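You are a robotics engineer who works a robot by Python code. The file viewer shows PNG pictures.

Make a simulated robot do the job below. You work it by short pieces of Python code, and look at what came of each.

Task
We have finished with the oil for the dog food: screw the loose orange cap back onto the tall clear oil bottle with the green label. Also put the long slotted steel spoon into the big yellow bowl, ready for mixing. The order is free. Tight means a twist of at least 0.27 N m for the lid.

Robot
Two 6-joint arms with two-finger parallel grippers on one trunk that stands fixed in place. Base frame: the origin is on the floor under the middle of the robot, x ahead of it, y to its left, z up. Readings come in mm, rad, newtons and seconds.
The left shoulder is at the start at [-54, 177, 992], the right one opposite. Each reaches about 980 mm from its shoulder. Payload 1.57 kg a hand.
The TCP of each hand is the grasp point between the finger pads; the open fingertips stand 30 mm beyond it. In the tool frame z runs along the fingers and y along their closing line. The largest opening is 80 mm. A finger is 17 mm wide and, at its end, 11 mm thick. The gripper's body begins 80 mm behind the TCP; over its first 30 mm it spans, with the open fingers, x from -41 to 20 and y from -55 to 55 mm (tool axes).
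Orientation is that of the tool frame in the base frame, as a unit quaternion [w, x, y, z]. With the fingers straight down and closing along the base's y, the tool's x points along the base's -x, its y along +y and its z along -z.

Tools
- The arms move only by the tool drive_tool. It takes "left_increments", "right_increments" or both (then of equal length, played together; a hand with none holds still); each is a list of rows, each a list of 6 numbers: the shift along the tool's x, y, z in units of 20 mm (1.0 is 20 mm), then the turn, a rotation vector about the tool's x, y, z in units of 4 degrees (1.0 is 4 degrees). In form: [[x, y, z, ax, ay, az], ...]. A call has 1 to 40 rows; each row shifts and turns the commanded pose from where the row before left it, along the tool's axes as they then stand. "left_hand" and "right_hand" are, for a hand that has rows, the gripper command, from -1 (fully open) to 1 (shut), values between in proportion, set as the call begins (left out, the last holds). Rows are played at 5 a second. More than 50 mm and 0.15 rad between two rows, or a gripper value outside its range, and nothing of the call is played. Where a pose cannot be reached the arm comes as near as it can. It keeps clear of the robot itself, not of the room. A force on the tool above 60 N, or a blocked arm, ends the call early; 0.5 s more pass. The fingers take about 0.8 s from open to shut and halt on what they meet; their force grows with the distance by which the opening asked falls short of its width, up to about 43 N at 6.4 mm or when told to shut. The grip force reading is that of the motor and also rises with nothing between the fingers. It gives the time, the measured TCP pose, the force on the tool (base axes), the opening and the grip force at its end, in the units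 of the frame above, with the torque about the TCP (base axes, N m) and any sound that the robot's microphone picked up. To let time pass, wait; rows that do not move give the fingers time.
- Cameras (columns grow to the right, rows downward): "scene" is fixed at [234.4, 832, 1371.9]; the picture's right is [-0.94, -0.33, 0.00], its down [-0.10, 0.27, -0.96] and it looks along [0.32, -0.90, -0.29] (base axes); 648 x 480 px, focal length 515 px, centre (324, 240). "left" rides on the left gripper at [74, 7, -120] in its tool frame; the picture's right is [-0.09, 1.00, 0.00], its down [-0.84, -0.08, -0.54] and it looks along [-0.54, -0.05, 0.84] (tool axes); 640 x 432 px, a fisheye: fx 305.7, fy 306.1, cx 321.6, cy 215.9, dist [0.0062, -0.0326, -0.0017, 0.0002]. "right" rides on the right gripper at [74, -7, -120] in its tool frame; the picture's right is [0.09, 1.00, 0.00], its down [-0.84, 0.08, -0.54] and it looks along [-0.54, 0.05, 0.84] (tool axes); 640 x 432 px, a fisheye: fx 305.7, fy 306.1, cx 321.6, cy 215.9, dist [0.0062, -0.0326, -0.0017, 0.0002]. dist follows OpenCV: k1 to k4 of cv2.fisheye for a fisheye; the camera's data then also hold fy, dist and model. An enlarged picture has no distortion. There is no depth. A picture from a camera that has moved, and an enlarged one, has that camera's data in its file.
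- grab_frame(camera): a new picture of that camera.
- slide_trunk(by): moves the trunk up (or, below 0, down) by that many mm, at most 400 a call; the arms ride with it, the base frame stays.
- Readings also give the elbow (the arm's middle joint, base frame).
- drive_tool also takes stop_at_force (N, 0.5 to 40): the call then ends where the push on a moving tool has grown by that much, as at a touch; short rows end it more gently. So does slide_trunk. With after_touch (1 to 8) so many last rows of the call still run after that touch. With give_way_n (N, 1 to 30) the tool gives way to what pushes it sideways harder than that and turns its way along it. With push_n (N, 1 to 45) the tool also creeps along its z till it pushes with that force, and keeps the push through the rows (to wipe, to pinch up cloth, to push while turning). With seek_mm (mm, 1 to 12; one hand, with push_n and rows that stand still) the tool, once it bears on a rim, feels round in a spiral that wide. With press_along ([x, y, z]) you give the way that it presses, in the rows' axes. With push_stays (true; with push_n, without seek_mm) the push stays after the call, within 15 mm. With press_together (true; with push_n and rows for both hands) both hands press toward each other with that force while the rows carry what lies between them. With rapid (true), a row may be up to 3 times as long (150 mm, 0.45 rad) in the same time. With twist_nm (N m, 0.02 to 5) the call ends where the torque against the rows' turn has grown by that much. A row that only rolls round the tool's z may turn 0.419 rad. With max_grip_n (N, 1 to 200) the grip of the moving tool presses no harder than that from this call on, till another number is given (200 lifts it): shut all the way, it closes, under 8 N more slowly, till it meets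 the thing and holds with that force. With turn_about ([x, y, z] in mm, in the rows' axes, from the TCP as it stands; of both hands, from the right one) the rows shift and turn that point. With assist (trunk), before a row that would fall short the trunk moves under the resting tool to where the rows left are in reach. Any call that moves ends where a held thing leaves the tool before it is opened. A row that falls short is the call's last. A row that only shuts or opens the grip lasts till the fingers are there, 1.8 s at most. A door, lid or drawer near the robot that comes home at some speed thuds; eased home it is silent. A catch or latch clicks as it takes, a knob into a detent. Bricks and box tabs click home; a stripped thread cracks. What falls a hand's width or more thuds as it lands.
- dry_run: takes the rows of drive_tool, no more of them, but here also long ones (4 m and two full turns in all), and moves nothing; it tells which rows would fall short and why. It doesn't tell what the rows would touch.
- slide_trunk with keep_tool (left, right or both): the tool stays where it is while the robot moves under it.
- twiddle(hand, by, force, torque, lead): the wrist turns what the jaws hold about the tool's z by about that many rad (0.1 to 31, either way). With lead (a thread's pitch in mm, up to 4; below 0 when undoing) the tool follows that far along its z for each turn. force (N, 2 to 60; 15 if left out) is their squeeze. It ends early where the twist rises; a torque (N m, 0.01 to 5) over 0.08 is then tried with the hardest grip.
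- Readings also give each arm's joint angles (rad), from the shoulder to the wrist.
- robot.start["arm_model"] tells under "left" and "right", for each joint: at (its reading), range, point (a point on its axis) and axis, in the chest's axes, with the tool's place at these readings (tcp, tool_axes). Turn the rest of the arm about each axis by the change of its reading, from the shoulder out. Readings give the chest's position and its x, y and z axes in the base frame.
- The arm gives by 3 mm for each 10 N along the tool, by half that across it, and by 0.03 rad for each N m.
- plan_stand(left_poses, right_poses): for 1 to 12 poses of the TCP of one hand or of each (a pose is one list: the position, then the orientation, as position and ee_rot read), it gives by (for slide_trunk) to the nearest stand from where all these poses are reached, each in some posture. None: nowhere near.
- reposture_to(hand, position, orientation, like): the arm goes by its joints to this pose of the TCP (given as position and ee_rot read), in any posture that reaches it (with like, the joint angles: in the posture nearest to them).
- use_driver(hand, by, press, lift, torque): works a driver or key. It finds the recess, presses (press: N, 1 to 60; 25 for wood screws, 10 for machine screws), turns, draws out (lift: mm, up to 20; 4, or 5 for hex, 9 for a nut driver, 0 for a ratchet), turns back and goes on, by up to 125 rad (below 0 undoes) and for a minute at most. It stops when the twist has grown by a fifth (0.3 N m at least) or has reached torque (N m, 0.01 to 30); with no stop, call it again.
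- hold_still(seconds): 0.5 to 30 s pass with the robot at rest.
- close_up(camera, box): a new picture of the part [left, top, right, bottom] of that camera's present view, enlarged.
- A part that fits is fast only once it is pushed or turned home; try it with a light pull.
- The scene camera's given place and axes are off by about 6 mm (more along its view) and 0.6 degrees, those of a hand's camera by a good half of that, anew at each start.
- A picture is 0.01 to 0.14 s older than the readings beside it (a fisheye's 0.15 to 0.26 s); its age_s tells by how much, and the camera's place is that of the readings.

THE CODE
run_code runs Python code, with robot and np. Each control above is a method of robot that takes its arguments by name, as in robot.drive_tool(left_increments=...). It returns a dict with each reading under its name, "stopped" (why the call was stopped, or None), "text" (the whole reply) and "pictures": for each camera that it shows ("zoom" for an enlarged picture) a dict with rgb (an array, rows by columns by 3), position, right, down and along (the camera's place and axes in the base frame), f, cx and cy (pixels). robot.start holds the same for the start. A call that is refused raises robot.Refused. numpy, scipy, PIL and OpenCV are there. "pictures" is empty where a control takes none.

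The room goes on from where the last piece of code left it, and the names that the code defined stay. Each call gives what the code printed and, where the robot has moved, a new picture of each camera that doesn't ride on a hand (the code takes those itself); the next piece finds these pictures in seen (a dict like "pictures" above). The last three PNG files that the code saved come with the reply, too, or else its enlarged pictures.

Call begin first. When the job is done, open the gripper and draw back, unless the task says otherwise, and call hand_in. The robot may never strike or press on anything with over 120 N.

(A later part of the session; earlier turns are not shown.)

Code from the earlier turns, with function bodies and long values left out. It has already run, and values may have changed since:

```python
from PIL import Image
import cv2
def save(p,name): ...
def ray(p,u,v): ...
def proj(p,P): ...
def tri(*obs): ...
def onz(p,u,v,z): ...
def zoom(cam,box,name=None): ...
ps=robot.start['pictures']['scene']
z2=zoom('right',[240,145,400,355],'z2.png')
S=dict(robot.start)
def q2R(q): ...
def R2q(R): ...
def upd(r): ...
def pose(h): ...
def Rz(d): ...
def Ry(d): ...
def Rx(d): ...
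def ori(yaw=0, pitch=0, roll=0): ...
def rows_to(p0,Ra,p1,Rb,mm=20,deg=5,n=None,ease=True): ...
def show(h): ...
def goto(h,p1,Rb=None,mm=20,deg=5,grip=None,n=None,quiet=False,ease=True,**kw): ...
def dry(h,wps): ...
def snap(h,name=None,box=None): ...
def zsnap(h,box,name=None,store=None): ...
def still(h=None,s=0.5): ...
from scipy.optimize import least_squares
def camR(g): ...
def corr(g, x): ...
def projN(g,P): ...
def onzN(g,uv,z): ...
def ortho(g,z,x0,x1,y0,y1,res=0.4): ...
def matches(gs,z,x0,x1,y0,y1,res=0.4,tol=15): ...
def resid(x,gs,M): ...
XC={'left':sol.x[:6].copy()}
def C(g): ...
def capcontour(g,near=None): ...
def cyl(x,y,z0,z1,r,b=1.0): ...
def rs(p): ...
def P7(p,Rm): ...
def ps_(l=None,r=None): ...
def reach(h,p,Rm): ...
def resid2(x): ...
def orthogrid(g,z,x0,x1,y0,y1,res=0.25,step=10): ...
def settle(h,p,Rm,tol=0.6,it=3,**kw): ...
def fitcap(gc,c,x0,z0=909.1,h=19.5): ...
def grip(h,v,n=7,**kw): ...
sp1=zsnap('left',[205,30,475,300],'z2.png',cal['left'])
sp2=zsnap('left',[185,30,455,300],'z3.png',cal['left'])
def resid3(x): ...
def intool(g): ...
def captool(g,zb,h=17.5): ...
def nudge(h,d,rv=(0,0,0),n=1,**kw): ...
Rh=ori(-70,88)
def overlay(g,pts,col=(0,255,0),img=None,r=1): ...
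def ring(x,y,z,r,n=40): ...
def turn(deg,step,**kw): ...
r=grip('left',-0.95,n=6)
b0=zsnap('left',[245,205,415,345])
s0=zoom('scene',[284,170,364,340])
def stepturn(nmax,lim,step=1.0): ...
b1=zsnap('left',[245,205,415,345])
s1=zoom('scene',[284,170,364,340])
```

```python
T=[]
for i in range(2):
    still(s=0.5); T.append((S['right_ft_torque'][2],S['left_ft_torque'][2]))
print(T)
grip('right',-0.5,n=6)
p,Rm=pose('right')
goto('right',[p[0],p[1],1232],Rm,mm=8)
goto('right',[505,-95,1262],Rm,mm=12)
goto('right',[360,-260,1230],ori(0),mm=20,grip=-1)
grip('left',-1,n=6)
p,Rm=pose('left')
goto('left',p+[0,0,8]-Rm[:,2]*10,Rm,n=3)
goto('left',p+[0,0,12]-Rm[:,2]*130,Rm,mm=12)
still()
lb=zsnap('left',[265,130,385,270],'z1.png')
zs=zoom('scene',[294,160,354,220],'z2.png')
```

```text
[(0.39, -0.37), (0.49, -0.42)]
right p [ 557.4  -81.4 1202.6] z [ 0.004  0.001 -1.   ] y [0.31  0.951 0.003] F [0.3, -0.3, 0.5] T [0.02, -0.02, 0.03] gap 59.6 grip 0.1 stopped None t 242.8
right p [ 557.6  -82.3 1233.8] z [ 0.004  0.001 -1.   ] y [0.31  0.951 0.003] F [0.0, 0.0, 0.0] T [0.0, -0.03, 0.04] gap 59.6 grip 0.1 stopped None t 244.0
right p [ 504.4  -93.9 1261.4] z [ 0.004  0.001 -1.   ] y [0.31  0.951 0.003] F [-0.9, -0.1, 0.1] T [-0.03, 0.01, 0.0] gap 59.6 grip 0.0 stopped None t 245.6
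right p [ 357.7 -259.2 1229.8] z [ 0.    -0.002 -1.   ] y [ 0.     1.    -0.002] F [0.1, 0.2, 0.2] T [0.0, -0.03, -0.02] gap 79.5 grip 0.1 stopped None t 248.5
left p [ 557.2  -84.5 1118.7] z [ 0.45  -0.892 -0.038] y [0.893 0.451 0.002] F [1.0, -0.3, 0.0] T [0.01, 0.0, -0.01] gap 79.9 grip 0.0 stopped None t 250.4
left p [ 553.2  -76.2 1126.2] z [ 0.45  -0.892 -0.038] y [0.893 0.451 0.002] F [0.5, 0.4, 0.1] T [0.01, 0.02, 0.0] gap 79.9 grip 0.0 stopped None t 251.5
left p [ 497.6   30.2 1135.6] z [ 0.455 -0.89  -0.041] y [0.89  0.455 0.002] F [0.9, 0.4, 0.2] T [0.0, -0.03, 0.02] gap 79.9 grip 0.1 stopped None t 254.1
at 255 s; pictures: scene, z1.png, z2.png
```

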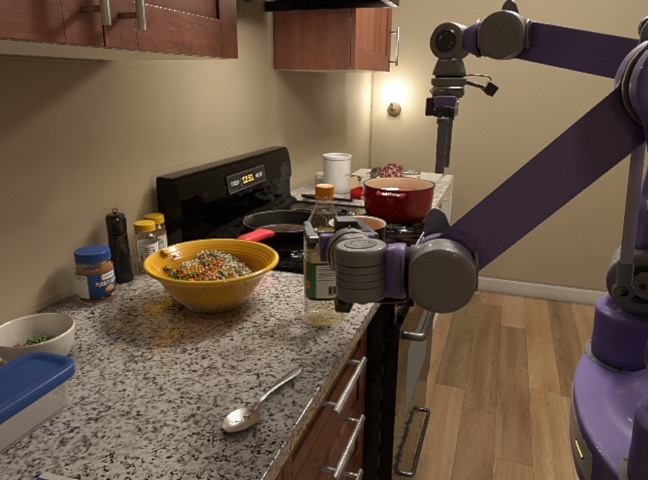

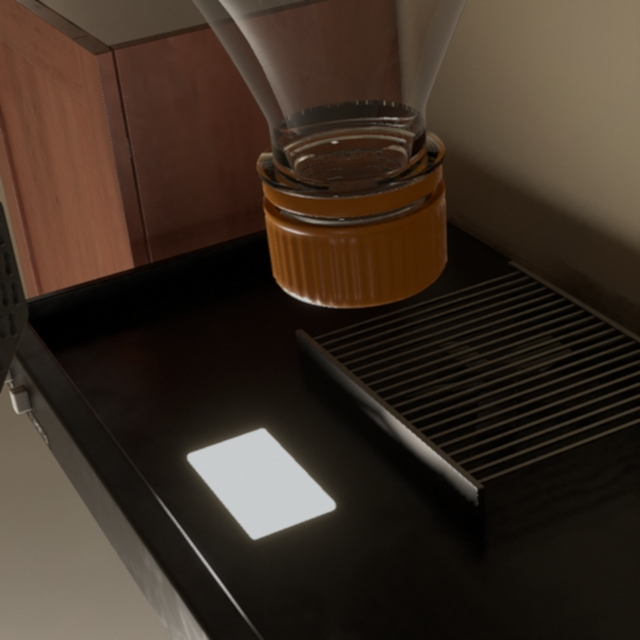

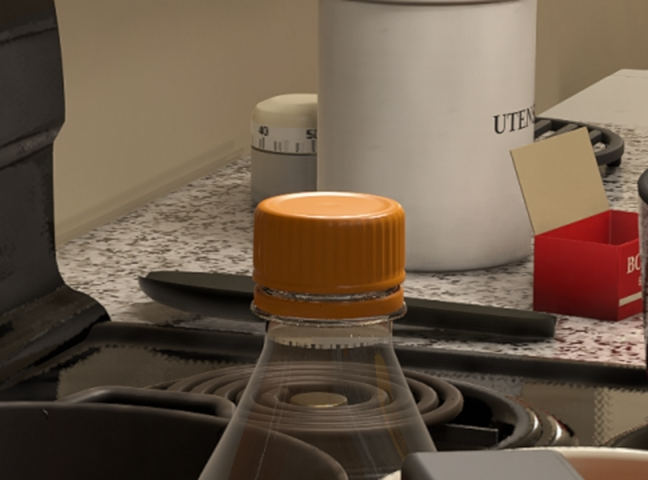

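```python
c1,c2=C(sp1),C(sp2)
print('tip',tri((c1,153,276),(c2,154,323)),'head end',tri((c1,622,292),(c2,593,340)),'neck',tri((c1,480,291),(c2,463,337)))
# handle centre line: intersect rays of the second view with the vertical plane of the spoon
A_,_=tri((c1,153,276),(c2,154,323)); B_,_=tri((c1,622,292),(c2,593,340))
ax=(B_-A_); ax[2]=0; ax/=np.linalg.norm(ax); nn=np.array([ax[1],-ax[0],0]); print(ax,np.degrees(np.arctan2(ax[1],ax[0])))
for u,v in [(170,326),(200,329),(230,332),(270,336),(310,340),(350,343),(390,344),(420,343),(450,338)]:
    o,d=ray(c2,u,v); P=o+d*((A_-o)@nn)/(d@nn); print(((P-A_)@ax).round(0),P.round(1))
r=dry('left',[([500,160,1150],ori(-40,55)),([640,60,1160],ori(-38,25))])
goto('left',[500,160,1150],ori(-40,55)); still(); bw1=zsnap('left',[215,0,445,230],'z1.png')
if 'every row' in r['text']:
    goto('left',[640,75,1160],ori(-38,28)); still(); bw2=zsnap('left',[175,70,485,340],'z2.png')
zb=zoom('scene',[130,210,290,325],'z3.png')
```

```text
tip (array([529.4, 115.9, 909.5]), [0.6, 0.6]) head end (array([553.1, 312.9, 919.9]), [0.5, 0.5]) neck (array([547.8, 254.7, 916.4]), [0.4, 0.4])
[0.11944331 0.99284102 0.        ] 83.1400244363538
8.0 [530.3 123.8 911.4]
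21.0 [532.  137.1 913.2]
35.0 [533.5 150.4 915.1]
53.0 [535.7 168.  917.5]
70.0 [537.8 185.6 919.9]
88.0 [539.9 203.1 921.7]
106.0 [542.  220.7 922.3]
119.0 [543.6 234.1 921.7]
133.0 [545.3 247.9 918.6]
every row is in reach
left p [ 499.4  162.1 1151.7] z [ 0.629 -0.528 -0.57 ] y [0.643 0.766 0.002] F [0.3, -0.2, -0.5] T [0.04, -0.03, 0.02] gap 79.9 grip 0.0 stopped None t 256.6
left p [ 641.8   73.4 1156.5] z [ 0.369 -0.288 -0.884] y [0.619 0.786 0.002] F [0.1, -0.4, -0.2] T [0.01, 0.01, -0.01] gap 79.9 grip 0.0 stopped None t 259.4
at 260 s; pictures: scene, z1.png, z2.png, z3.png
```

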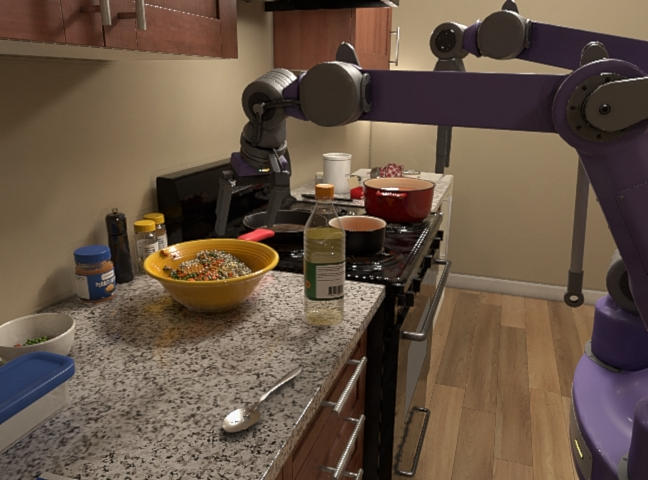

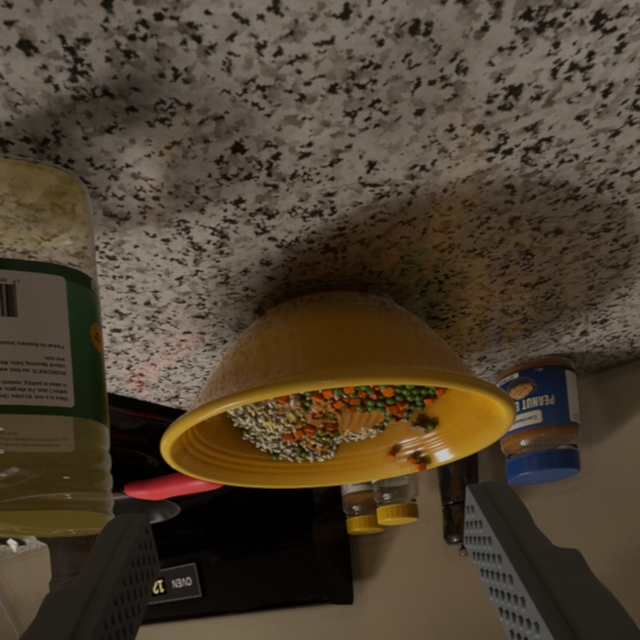

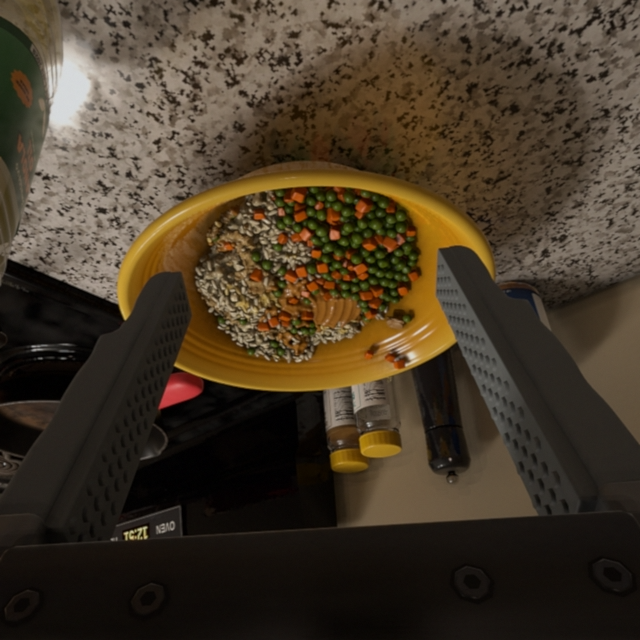

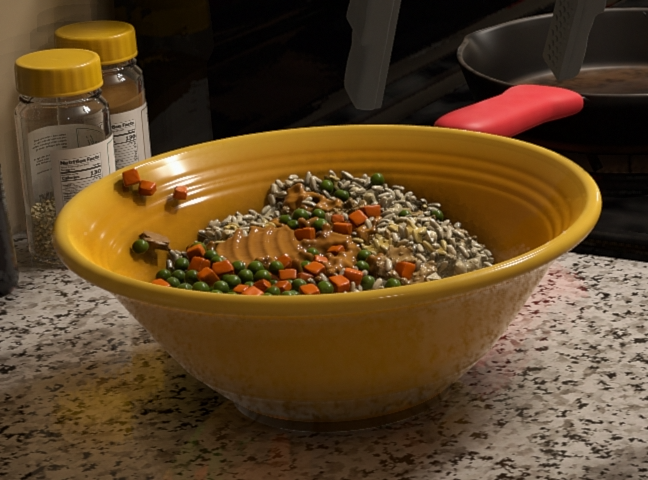

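```python
z2c=corr(z2,XC['right'])
obs=[(C(bw1),[(160,447),(515,408),(340,488),(230,484),(450,464)]),(C(bw2),[(118,295),(310,171),(290,391),(492,262),(200,193),(430,194),(380,378)]),(z2c,[(117,460),(527,470),(320,609),(180,365),(470,372),(190,572),(450,578)])]
def fr(p):
    out=[]
    for g,pts in obs:
        for u,v in pts:
            P=onz(g,u,v,p[2]+0.0) if False else (lambda o,d:o+d*(p[2]-o[2])/d[2])(*ray(g,u,v))
            out.append((np.hypot(P[0]-p[0],P[1]-p[1])-p[3])*abs(ray(g,u,v)[1][2])**0.5)
    return out
s=least_squares(fr,[795,-63,1020,137]); print(s.x,np.round(s.fun,1)); BW=s.x
print('peanut butter',tri((C(bw2),335,311),(z2c,292,497),(zb,258,243)))
print('carrot by peas',tri((C(bw2),297,197),(z2c,388,377)))
# dense food height through plane sweep between the two hand views
best=None; zs_=np.arange(940,1020,2.0); sc=[]
for z in zs_:
    a=ortho(C(bw2),z,680,920,-190,60,1.0).astype(np.float32); b=ortho(z2c,z,680,920,-190,60,1.0).astype(np.float32)
    a=a[...,0]-cv2.blur(a[...,0],(9,9)); b=b[...,0]-cv2.blur(b[...,0],(9,9))
    k=(25,25); sc.append(cv2.blur(a*b,k)/np.sqrt(cv2.blur(a*a,k)*cv2.blur(b*b,k)+1e-3))
sc=np.array(sc); H=zs_[sc.argmax(0)]; Q=sc.max(0)
print('     ',list(range(-150,40,20)))
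for x in range(720,900,20): print(x,[int(H[x-680,y+190]) if Q[x-680,y+190]>0.35 else '---' for y in range(-150,40,20)])
Image.fromarray(np.hstack([orthogrid(C(bw2),975,640,960,-220,100,0.5,20),orthogrid(z2c,975,640,960,-220,100,0.5,20)])).save('m.png')
```

```text
[ 797.92053286  -68.40160936 1015.20504969  137.97420501] [-0.3  1.6  5.3 -3.9  2.5 -3.   0.8 -0.9  0.3  0.5  0.8 -0.7  1.5 -1.8
 -0.3  2.3  0.2 -1.2 -2.6]
peanut butter (array([859.9, -86.7, 977. ]), [2.4, 2.4, 3.4])
carrot by peas (array([752.3, -28. , 953.1]), [0.7, 0.7])
      [-150, -130, -110, -90, -70, -50, -30, -10, 10, 30]
720 ['---', '---', '---', '---', '---', '---', '---', '---', '---', '---']
740 ['---', 968, '---', '---', '---', '---', '---', '---', '---', '---']
760 [968, '---', 958, '---', '---', '---', '---', '---', 966, 990]
780 ['---', '---', '---', '---', '---', '---', '---', 958, 960, 960]
800 ['---', '---', '---', 968, '---', '---', 960, 960, 960, 960]
820 [980, 980, 974, 970, 966, 964, 966, 966, 964, 962]
840 [984, 982, 980, 972, 968, 968, 968, 966, 964, 962]
860 ['---', 982, 980, 974, 972, 972, 970, 966, 962, '---']
880 [1010, 1010, '---', 962, 974, 974, 970, 968, '---', '---']
at 260 s; pictures: m.png
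```

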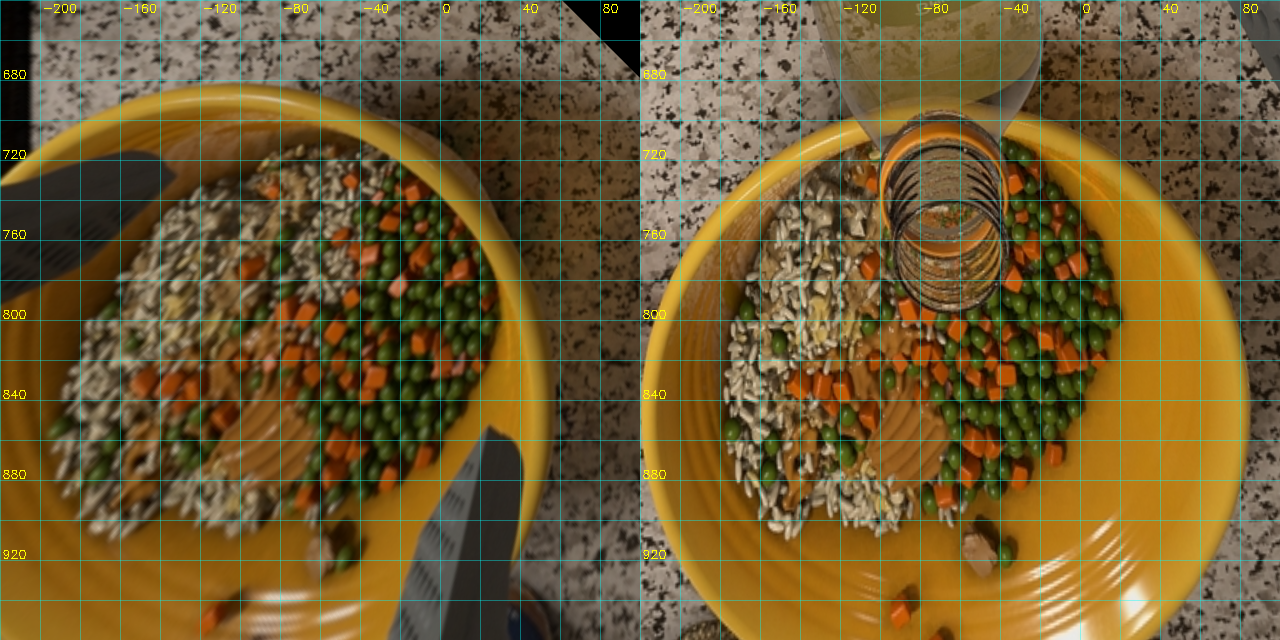

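```python
def sp(s_): return A_+ax*s_
G=sp(75)
r=dry('left',[([590,190,1100],ori(0)),([G[0],G[1],1000],ori(83)),([G[0],G[1],941],ori(83)),([595,220,980],ori(0))])
goto('left',[590,190,1100],ori(0))
goto('left',[G[0],G[1],975],ori(83),grip=0.1,deg=6)
still(); g=zsnap('left',[225,40,425,240],'z1.png')
t=intool(g); zt_=pose('left')[0][2]-920.5
im=overlay(t,[[x,-2.1,zt_] for x in range(-40,41,10)]); Image.fromarray(im).save('z1.png')
```

```text
every row is in reach
left p [ 588.8  192.1 1102.5] z [-0.004 -0.002 -1.   ] y [-0.     1.    -0.002] F [-0.2, 0.7, 1.1] T [-0.04, -0.01, 0.01] gap 79.9 grip 0.0 stopped None t 262.3
left p [537.7 190.7 974.2] z [ 0.003  0.003 -1.   ] y [-0.993  0.117 -0.003] F [-0.1, -0.5, -0.4] T [0.01, 0.03, 0.01] gap 36.0 grip 0.0 stopped None t 265.5
at 266 s; pictures: scene, z1.png
```

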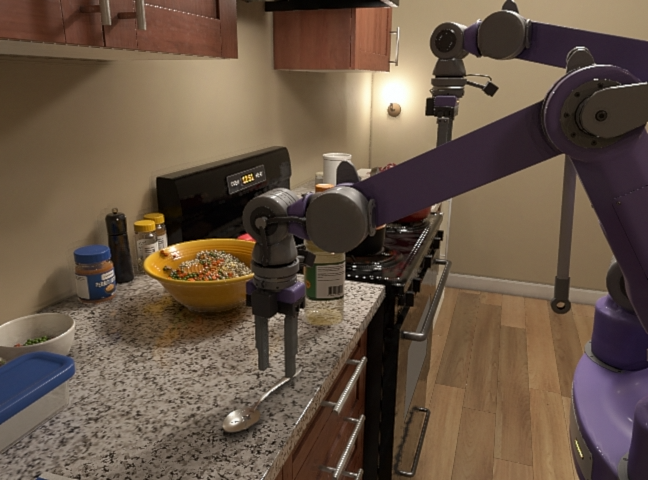

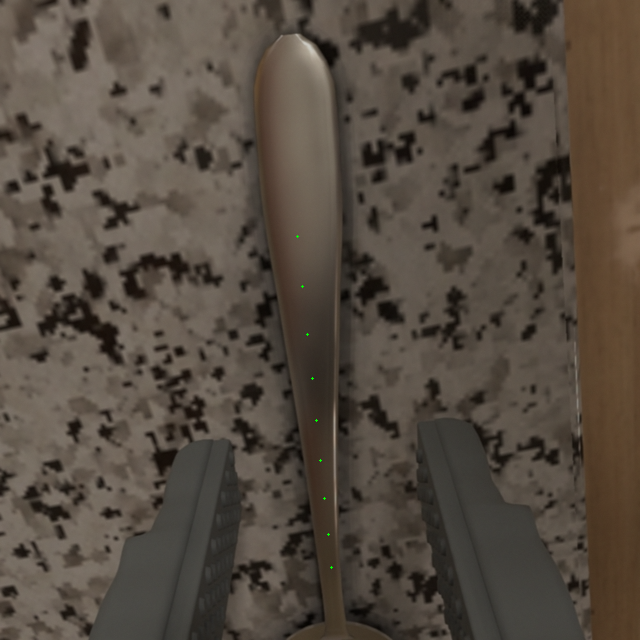

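```python
Rs=ori(83)
goto('left',[G[0],G[1],950],Rs,mm=6)
goto('left',[G[0],G[1],942],Rs,mm=1.5,ease=False,stop_at_force=3)
grip('left',1,n=7,max_grip_n=25)
p,_=pose('left')
goto('left',[p[0],p[1],970],Rs,mm=6)
still(s=0.8); print(S.get('left_mean force'))
g=zsnap('left',[225,60,425,290],'z1.png')
zs=zoom('scene',[190,330,330,450],'z2.png')
```

```text
left p [538.6 189.7 950.9] z [-0.004 -0.001 -1.   ] y [-0.993  0.119  0.004] F [0.5, 0.1, -0.5] T [0.03, -0.02, 0.02] gap 36.0 grip 0.1 stopped None t 267.2
left p [537.9 188.9 940. ] z [ 0.005  0.004 -1.   ] y [-0.992  0.127 -0.004] F [0.5, -0.4, -0.6] T [0.0, -0.04, 0.0] gap 36.0 grip 0.1 stopped None t 268.7
left p [538.5 190.1 941.1] z [ 0.005  0.004 -1.   ] y [-0.992  0.127 -0.004] F [0.4, -0.8, -0.5] T [0.03, -0.01, -0.03] gap 9.4 grip 26.8 stopped None t 271.3
left p [537.6 189.3 969.7] z [-0.003 -0.003 -1.   ] y [-0.993  0.119  0.003] F [0.2, -0.2, 0.0] T [0.01, 0.01, 0.0] gap 9.4 grip 26.4 stopped None t 272.6
[-0.15, -0.25, -0.64]
at 273 s; pictures: scene, z1.png, z2.png
```

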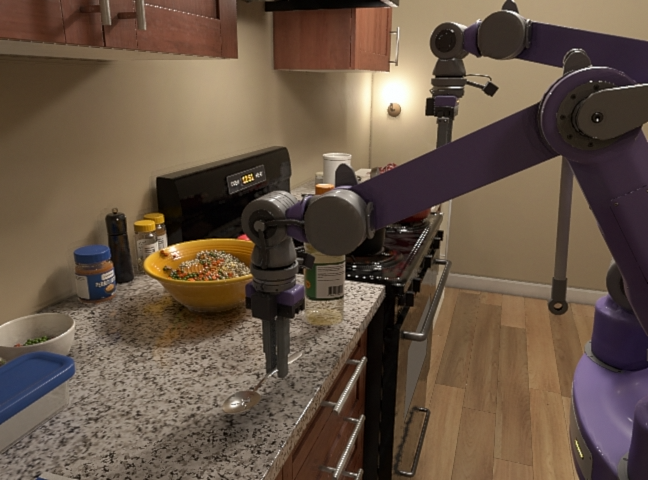

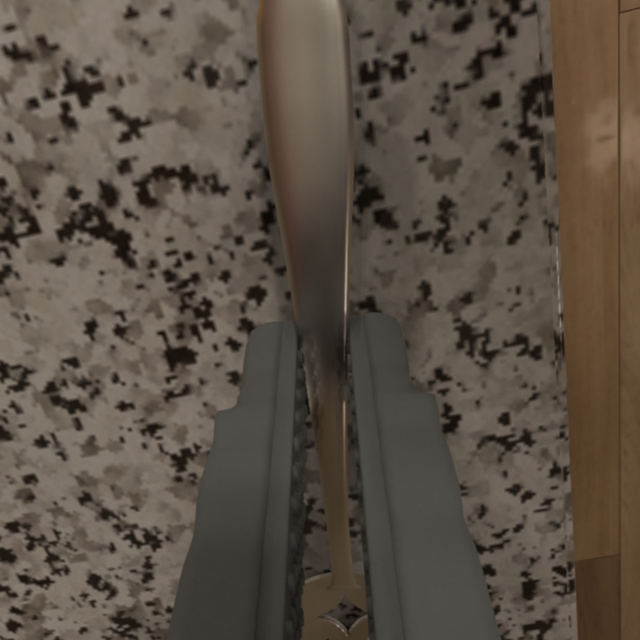

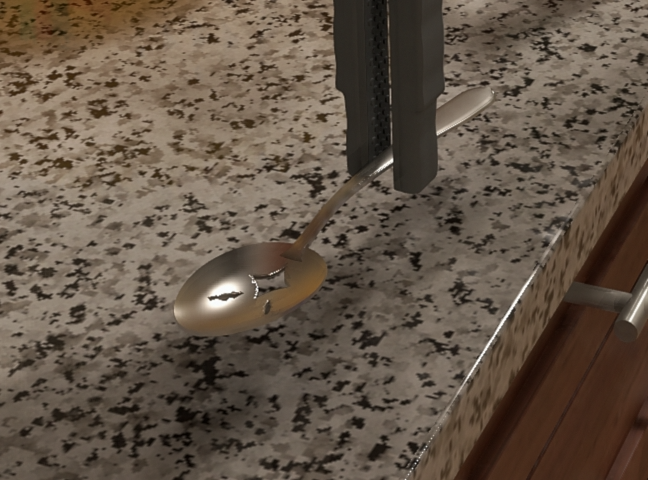

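```python
goto('left',[590,215,972],ori(0),deg=5)
goto('left',[590,215,949],ori(0),mm=6)
goto('left',[590,215,939],ori(0),mm=1.0,ease=False,stop_at_force=2)
grip('left',0.15,n=5)
p,_=pose('left')
goto('left',[p[0],p[1],1010],ori(0),mm=12,grip=0.15)
goto('left',[620,215,1030],ori(0),mm=12,grip=-1)
still(); sa=zsnap('left',[185,20,465,300],'z1.png')
zs=zoom('scene',[150,320,330,440],'z2.png')
```

```text
left p [590.4 215.4 972.5] z [-0.    -0.002 -1.   ] y [ 0.002  1.    -0.002] F [-0.1, -0.5, -0.9] T [-0.02, 0.03, -0.03] gap 9.4 grip 26.7 stopped None t 277.3
left p [590.  215.6 950.4] z [ 0.002 -0.002 -1.   ] y [ 0.     1.    -0.002] F [0.0, 0.3, -0.3] T [0.01, -0.01, 0.02] gap 9.4 grip 26.7 stopped None t 278.4
left p [590.2 215.3 941.4] z [-0.002  0.006 -1.   ] y [0.    1.    0.006] F [-0.2, 0.4, -0.3] T [-0.01, -0.03, 0.02] gap 9.4 grip 26.4 stopped stopped in row 12 (left hand): the force on the tool changed by as much as was asked; the commanded pose now lies on the row's line, as far along as the tool got t 281.2
left p [590.2 215.3 941.4] z [-0.002  0.006 -1.   ] y [0.    1.    0.006] F [-0.1, -0.1, 0.7] T [0.03, 0.01, 0.01] gap 34.5 grip 0.0 stopped None t 282.8
left p [ 589.6  215.3 1009.7] z [ 0.    -0.002 -1.   ] y [ 0.     1.    -0.002] F [0.3, 0.6, 1.2] T [-0.01, 0.01, 0.01] gap 34.5 grip 0.0 stopped None t 284.5
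left p [ 620.2  214.5 1030.4] z [-0.002 -0.002 -1.   ] y [-0.     1.    -0.002] F [-0.2, -0.3, -0.5] T [-0.03, 0.0, -0.03] gap 80.1 grip 0.0 stopped None t 285.6
at 286 s; pictures: scene, z1.png, z2.png
```

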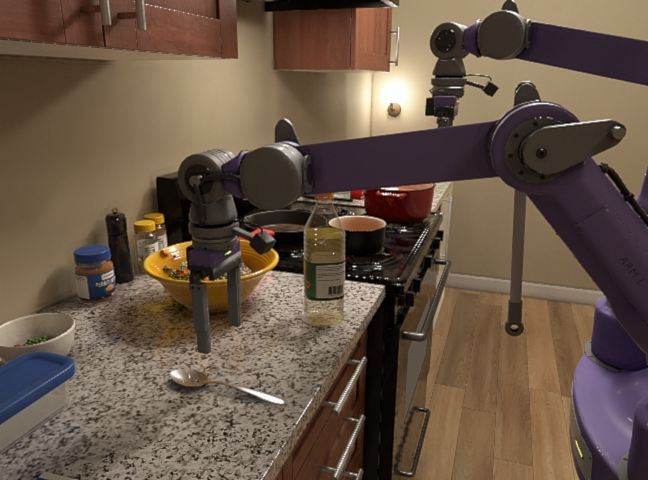

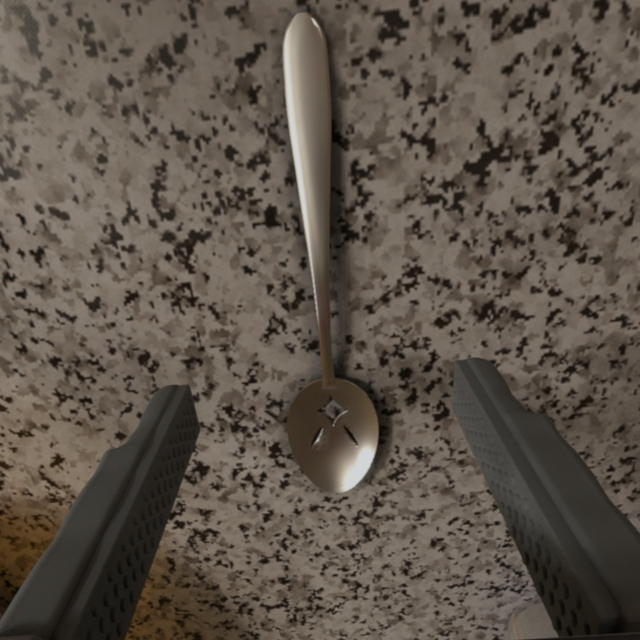

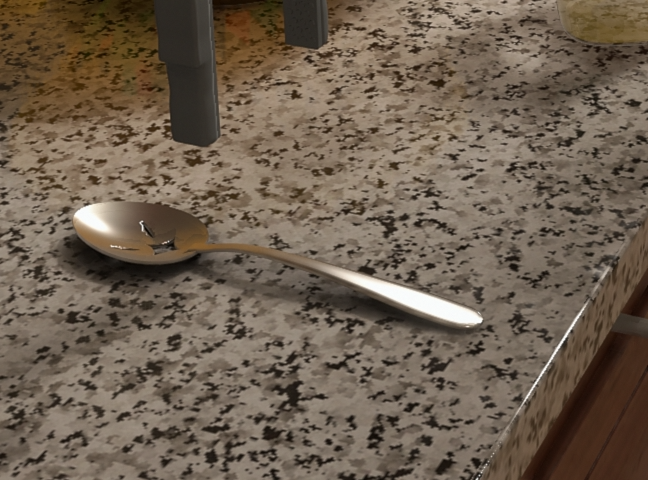

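```python
ca=C(sa); A2=onz(ca,302,12,911); B2=onz(ca,339,493,920); print(A2,B2)
ax2=B2-A2; ax2[2]=0; ax2/=np.linalg.norm(ax2); yaw2=np.degrees(np.arctan2(ax2[1],ax2[0])); print(yaw2)
Rg=ori(yaw2,40); zg=Rg[:,2]
tipc=A2+ax2*68; tipc[2]=916; tipc=tipc+Rg[:,1]*2.1
tcp=tipc-30*zg; print(tcp)
r=dry('left',[(tcp+[0,0,45],Rg),(tcp,Rg)])
goto('left',tcp+[0,0,45],Rg,grip=0.15,mm=12)
goto('left',tcp+[0,0,10],Rg,mm=6)
goto('left',tcp+[0,0,-4],Rg,mm=1.0,ease=False,stop_at_force=2.5)
still(); g=zsnap('left',[245,80,405,260],'z1.png')
zs=zoom('scene',[150,320,330,440],'z2.png')
```

```text
[515.3 216.8 911. ] [714.5 214.4 920. ]
-0.69027719786508
[564.03813565 218.31294596 938.98133329]
every row is in reach
left p [564.1 219.9 982.7] z [ 0.645 -0.003 -0.765] y [0.008 1.    0.003] F [0.2, -0.2, -0.3] T [-0.01, 0.02, 0.0] gap 33.9 grip 0.1 stopped None t 288.2
left p [564.9 217.2 948.4] z [ 0.643 -0.009 -0.766] y [0.016 1.    0.002] F [1.0, 1.7, 0.4] T [0.0, 0.03, 0.01] gap 33.9 grip 0.0 stopped None t 289.8
left p [563.2 220.3 937.1] z [ 0.644 -0.011 -0.765] y [ 0.017  1.    -0.   ] F [-0.8, 1.0, -0.3] T [0.05, 0.01, 0.03] gap 33.9 grip 0.1 stopped stopped in row 13 (left hand): the force on the tool changed by as much as was asked; the commanded pose now lies on the row's line, as far along as the tool got t 292.8
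at 293 s; pictures: scene, z1.png, z2.png
```

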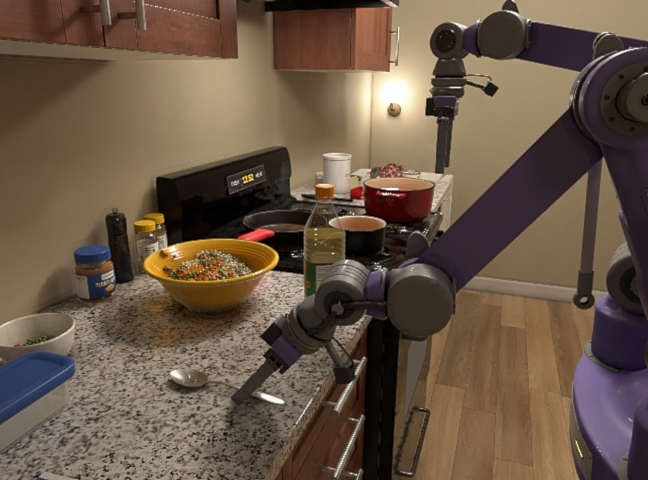

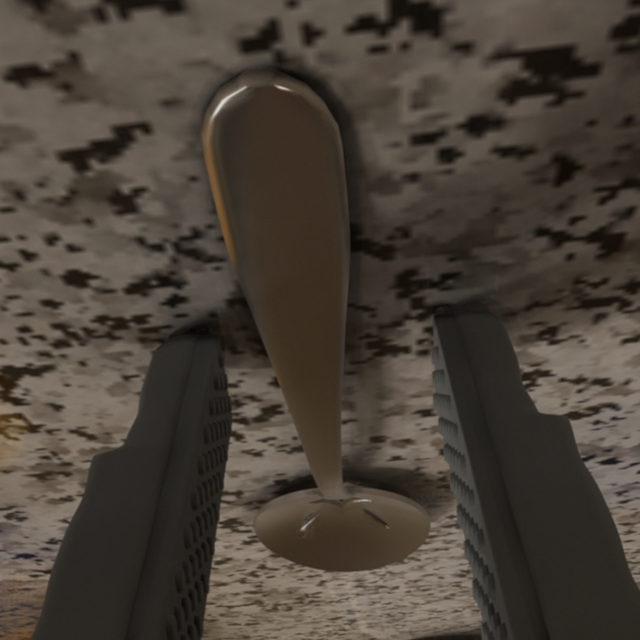

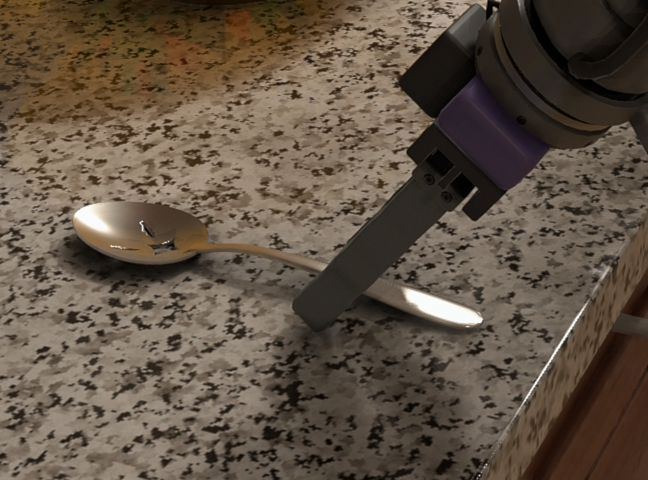

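```python
nudge('left',[0,-3.2,1.0],n=3)
grip('left',1,n=7,max_grip_n=38)
pg,Rgg=pose('left')
g0=zsnap('left',[245,80,405,260])
goto('left',pg+[0,0,40],Rg,mm=5)
still(s=0.8); print(S.get('left_mean force'))
g1=zsnap('left',[245,80,405,260])
Image.fromarray(np.hstack([g0['rgb'],g1['rgb']])).save('z1.png')
zs=zoom('scene',[150,300,330,420],'z2.png')
```

```text
left p [563.8 215.6 939.2] z [ 0.644 -0.009 -0.765] y [0.015 1.    0.001] F [0.1, 0.0, -0.9] T [0.0, 0.01, 0.0] gap 33.9 grip 0.1 stopped None t 294.2
left p [563.7 215.4 939.3] z [ 0.646 -0.016 -0.763] y [ 0.017  1.    -0.006] F [0.3, 0.4, -0.1] T [-0.02, -0.03, 0.0] gap 10.5 grip 37.7 stopped None t 296.6
left p [563.8 215.9 978.1] z [ 0.64  -0.009 -0.769] y [ 0.011  1.    -0.002] F [-0.1, 0.3, -0.7] T [-0.01, 0.04, 0.02] gap 10.5 grip 38.2 stopped None t 298.5
[0.17, 0.19, -0.33]
at 299 s; pictures: scene, z1.png, z2.png
```

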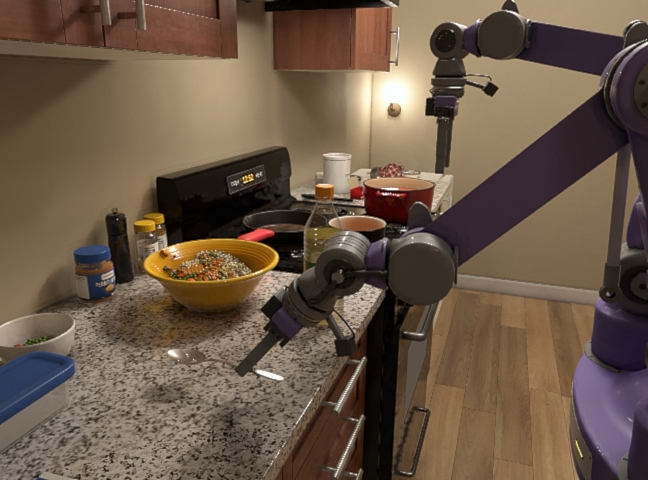

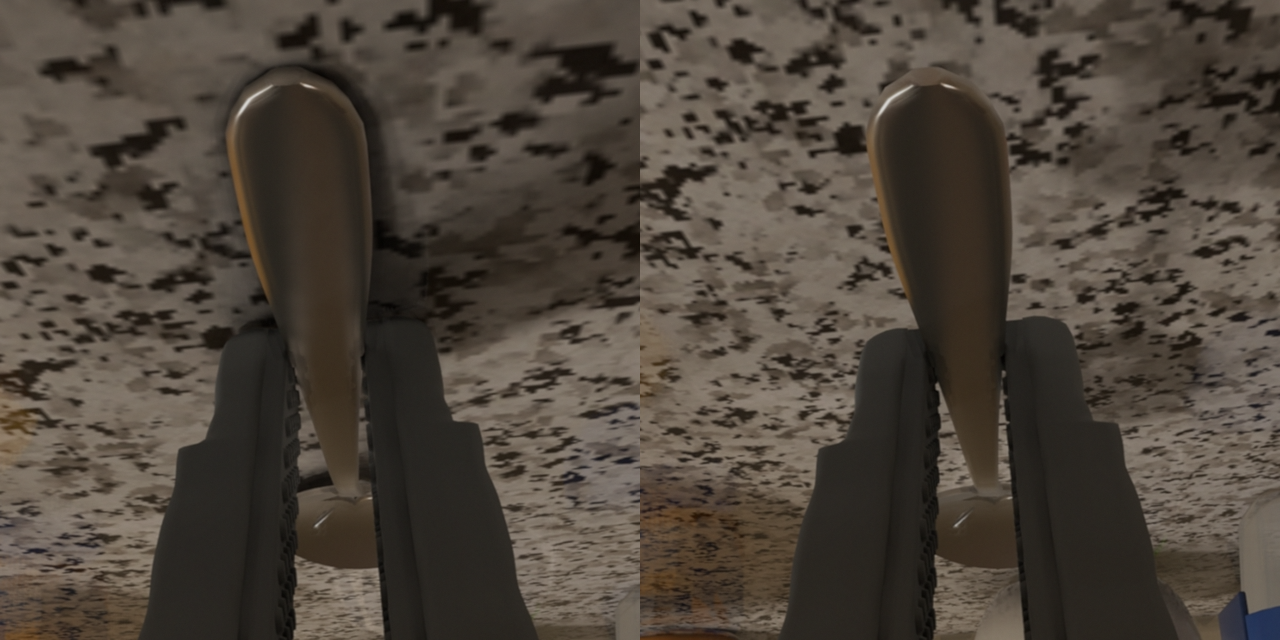

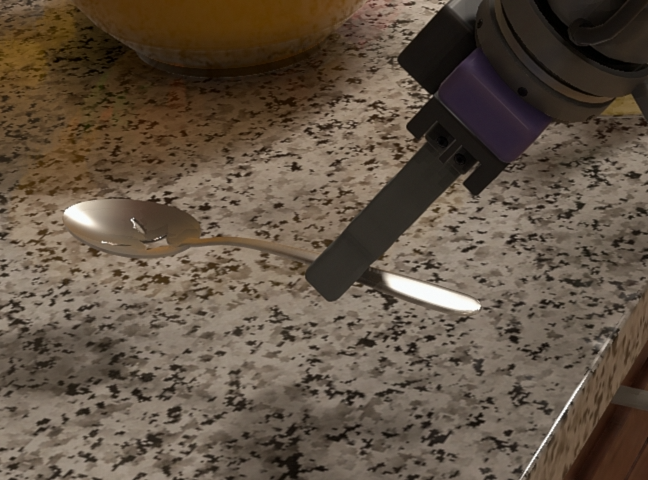

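```python
def spt(s_,z): P=A2+ax2*s_; P[2]=z; return Rgg.T@(P-pg)
Hloc=spt(168,909.5); Tloc=spt(0,910); Eloc=spt(198,920); Uloc=spt(31,913)
YB=-33; db=np.array([np.cos(np.radians(YB)),np.sin(np.radians(YB)),0])
def spose(z,beta,r=-8):
    Rm=ori(YB,40-beta); H=np.array([BW[0],BW[1],z])+db*r
    return H-Rm@Hloc,Rm
W=[(np.array([564,216,1105.]),Rg),spose(1075,0),spose(1020,14),spose(990,22),spose(962,25)]
for p,Rm in W:
    U=p+Rm@Uloc
    print(p.round(0),reach('left',p,Rm),'handle s=31 r,z',np.hypot(U[0]-BW[0],U[1]-BW[1]).round(0),U[2].round(0))
r=dry('left',W)
if 'every row' in r['text']:
    for p,Rm in W[:4]:
        r=goto('left',p,Rm,mm=12,deg=3)
        if r['stopped']: break
still(); g=zsnap('left',[205,60,445,300],'z1.png')
zb=zoom('scene',[130,190,310,325],'z2.png')
```

```text
[ 564.  216. 1105.] 414.0 handle s=31 r,z 380.0 1079.0
[ 690.   -0. 1105.] 550.0 handle s=31 r,z 145.0 1079.0
[ 699.   -6. 1078.] 598.0 handle s=31 r,z 140.0 1057.0
[ 707.  -11. 1063.] 629.0 handle s=31 r,z 133.0 1045.0
[ 710.  -13. 1040.] 635.0 handle s=31 r,z 130.0 1024.0
every row is in reach
left p [ 562.6  216.4 1107.3] z [ 0.64  -0.009 -0.769] y [ 0.011  1.    -0.002] F [-0.3, 1.2, 0.5] T [0.03, 0.1, 0.02] gap 10.5 grip 38.2 stopped None t 301.9
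left p [ 6.9160e+02 -1.1000e+00  1.1021e+03] z [ 0.544 -0.339 -0.768] y [0.535 0.845 0.007] F [-1.3, 0.2, -0.3] T [0.02, 0.05, 0.03] gap 10.5 grip 37.9 stopped None t 306.5
left p [ 700.1   -7.6 1080.7] z [ 0.363 -0.243 -0.9  ] y [ 0.551  0.834 -0.003] F [-0.2, -0.4, -1.3] T [0.0, 0.08, -0.01] gap 10.5 grip 38.3 stopped None t 307.9
left p [ 707.4  -10.9 1062.2] z [ 0.262 -0.165 -0.951] y [0.548 0.836 0.006] F [-0.3, -1.0, 0.3] T [0.02, 0.04, 0.02] gap 10.5 grip 38.1 stopped None t 308.9
at 309 s; pictures: scene, z1.png, z2.png
```

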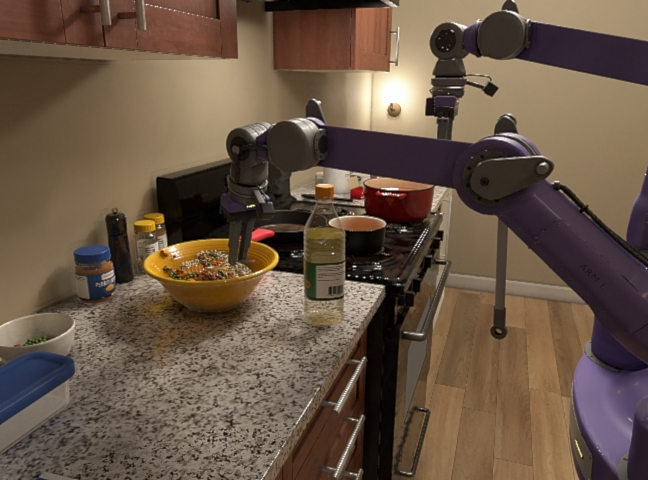

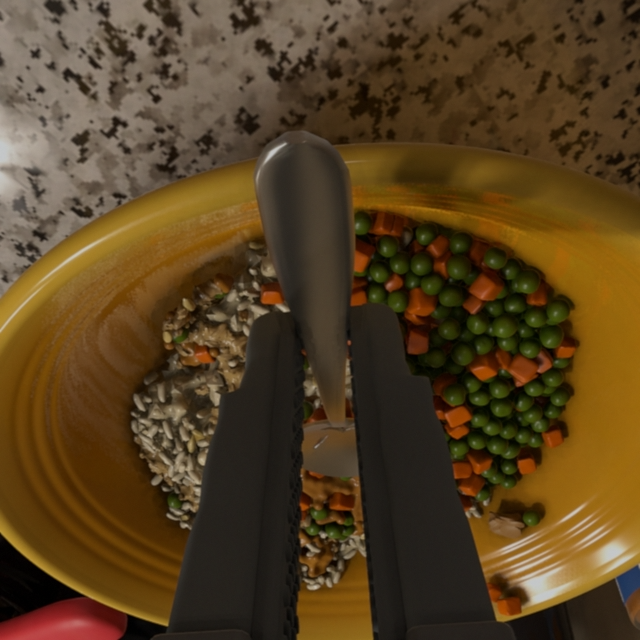

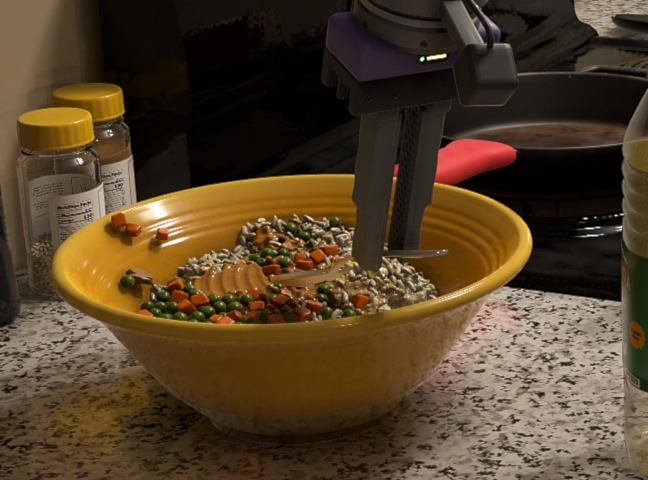

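```python
p,Rm=spose(962,25)
r=goto('left',p,Rm,mm=1.2,ease=False,stop_at_force=1.8)
still(s=0.8); print(S.get('left_mean force'))
p,Rm=pose('left'); U=p+Rm@Uloc; print('head',(p+Rm@Hloc).round(0),'handle',np.hypot(U[0]-BW[0],U[1]-BW[1]).round(0),U[2].round(0))
g=zsnap('left',[205,60,445,300],'z1.png')
zb=zoom('scene',[170,220,290,310],'z2.png')
```

```text
left p [ 710.2  -12.5 1038.9] z [ 0.226 -0.146 -0.963] y [ 0.539  0.842 -0.002] F [-1.1, 0.6, 0.7] T [-0.04, -0.09, 0.0] gap 10.8 grip 39.1 stopped None t 313.5
[0.09, 0.0, 0.22]
head [792. -63. 962.] handle 131.0 1022.0
at 318 s; pictures: scene, z1.png, z2.png
```

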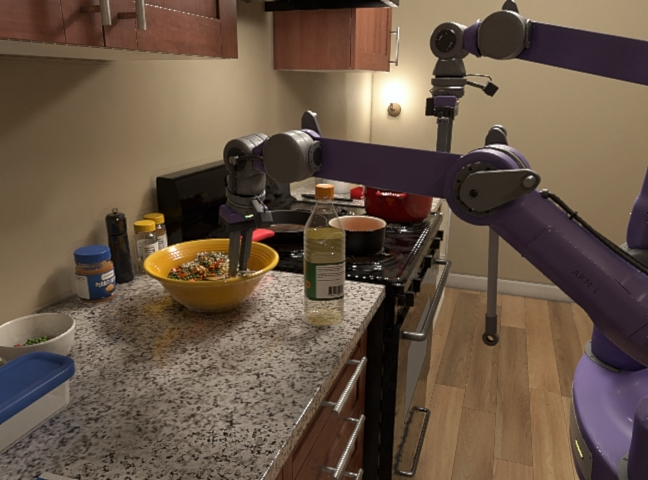

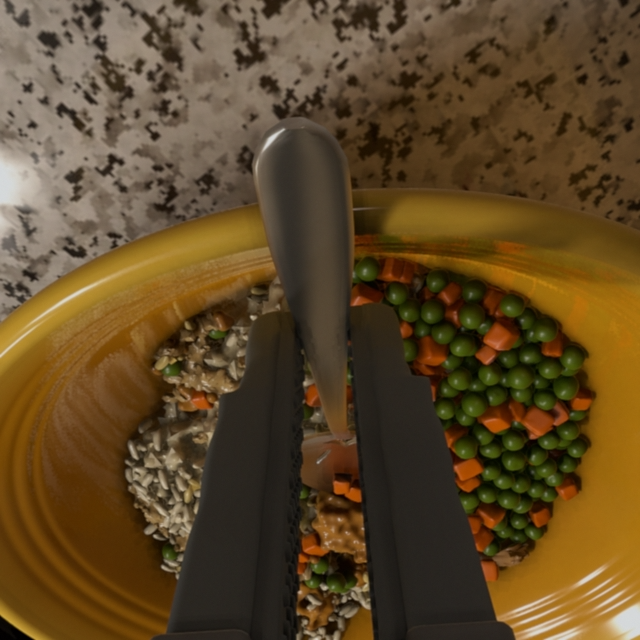

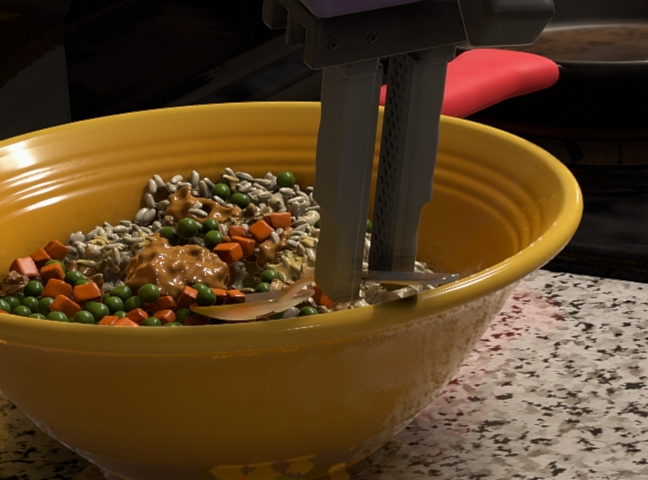

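```python
r=grip('left',0.3,n=6)
print([l for l in r['text'].split('\n') if not l.startswith(('left','right','time','trunk','chest'))])
still(s=0.8)
g0=zsnap('left',[205,60,445,300])
p,Rm=pose('left')
p1=p+np.array([0,0,22])-Rm[:,2]*20
print(reach('left',p1,ori(YB,19)))
goto('left',p1,ori(YB,19),mm=5,stop_at_force=3)
goto('left',[672,22,1125],ori(YB,27),mm=10)
grip('left',-1,n=5)
still(s=1)
g1=zsnap('left',[175,60,485,330],'z3.png')
save(g0,'z1.png')
zb=zoom('scene',[130,210,310,345],'z2.png')
```

```text
left p [ 710.2  -12.6 1038.9] z [ 0.224 -0.146 -0.964] y [ 0.539  0.842 -0.002] F [0.0, 0.3, 0.3] T [0.02, -0.01, 0.02] gap 27.7 grip 0.1 stopped None t 323.6
[]
631.0
left p [ 705.9  -10.4 1080.1] z [ 0.266 -0.173 -0.948] y [ 0.544  0.839 -0.001] F [0.7, -0.2, 0.4] T [0.0, 0.01, 0.02] gap 27.7 grip 0.0 stopped None t 328.7
left p [ 672.3   23.2 1125. ] z [ 0.385 -0.248 -0.889] y [0.544 0.839 0.002] F [-0.4, 0.0, 0.4] T [-0.01, -0.01, 0.03] gap 27.7 grip 0.1 stopped None t 331.1
left p [ 672.3   23.1 1124.9] z [ 0.385 -0.248 -0.889] y [0.544 0.839 0.002] F [-0.5, -0.2, 0.1] T [-0.02, -0.02, 0.0] gap 80.2 grip 0.0 stopped None t 333.1
at 338 s; pictures: scene, z3.png, z1.png, z2.png
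```

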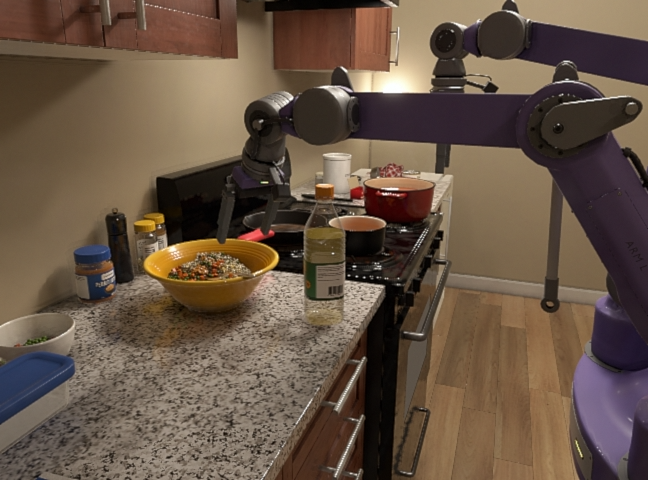

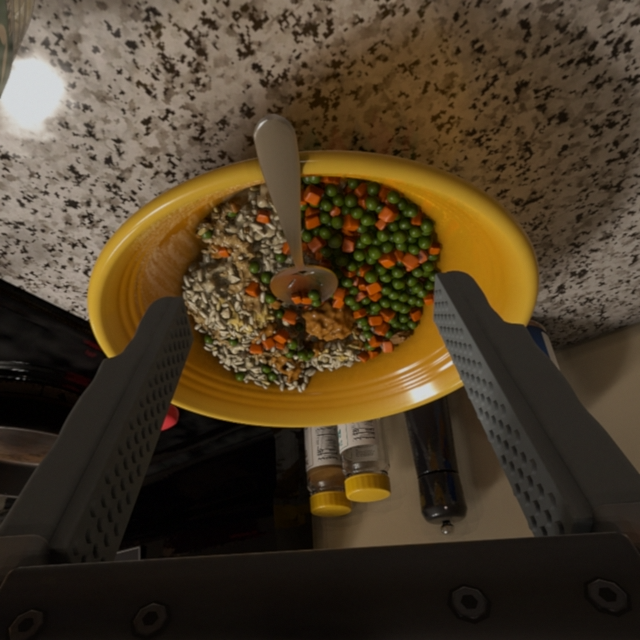

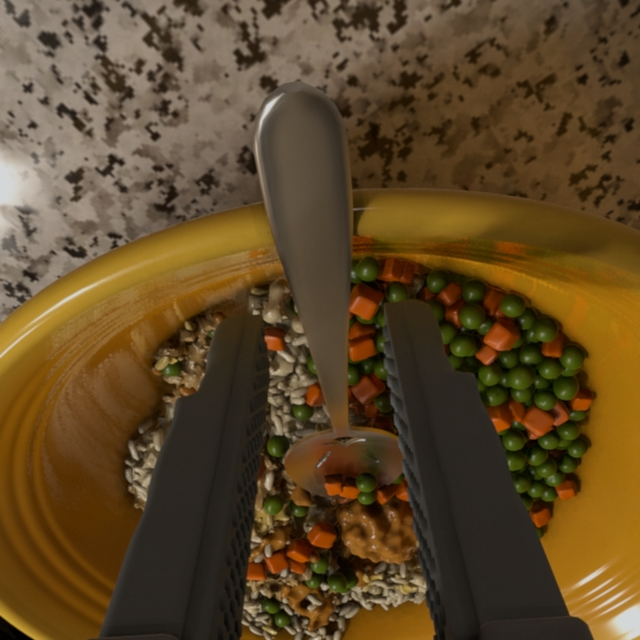

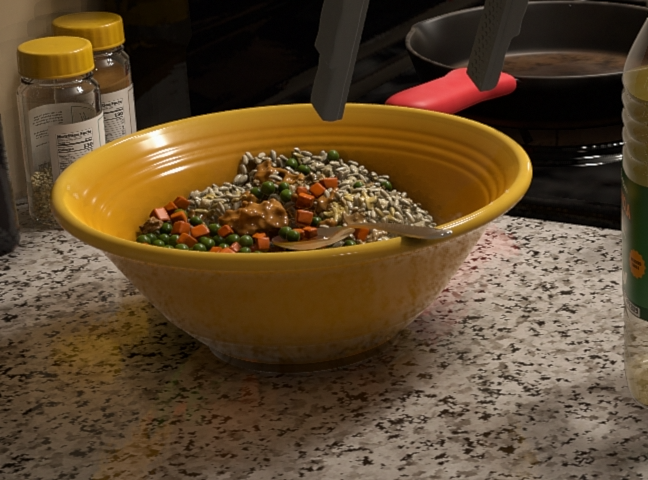

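```python
goto('left',[580,150,1170],ori(-20,25),mm=15)
goto('left',[370,260,1230],ori(0,0),mm=20)
still(s=5); show('right')
f=robot.grab_frame(camera='scene')['pictures']['scene']
Image.fromarray(np.hstack([ps['rgb'],f['rgb']])).save('m.png')
zb=zoom('scene',[130,170,370,350],'z2.png')
g=zsnap('right',[330,150,520,340],'z3.png')
```

```text
left p [ 579.6  150.8 1168.9] z [ 0.398 -0.149 -0.905] y [ 0.347  0.938 -0.001] F [0.2, 0.1, 0.8] T [-0.01, 0.0, -0.03] gap 80.2 grip 0.1 stopped None t 344.8
left p [ 370.6  257.5 1231.7] z [-0.004  0.004 -1.   ] y [-0.008  1.     0.004] F [-0.2, 0.4, 0.4] T [0.01, 0.02, -0.02] gap 80.2 grip 0.0 stopped None t 348.6
right p [ 359.7 -259.1 1231.1] z [ 0.    -0.002 -1.   ] y [ 0.     1.    -0.002] F [0.1, -0.3, -0.1] T [0.04, -0.01, 0.01] gap 79.5 grip 0.0 stopped None t 354.0
at 357 s; pictures: scene, m.png, z2.png, z3.png
```

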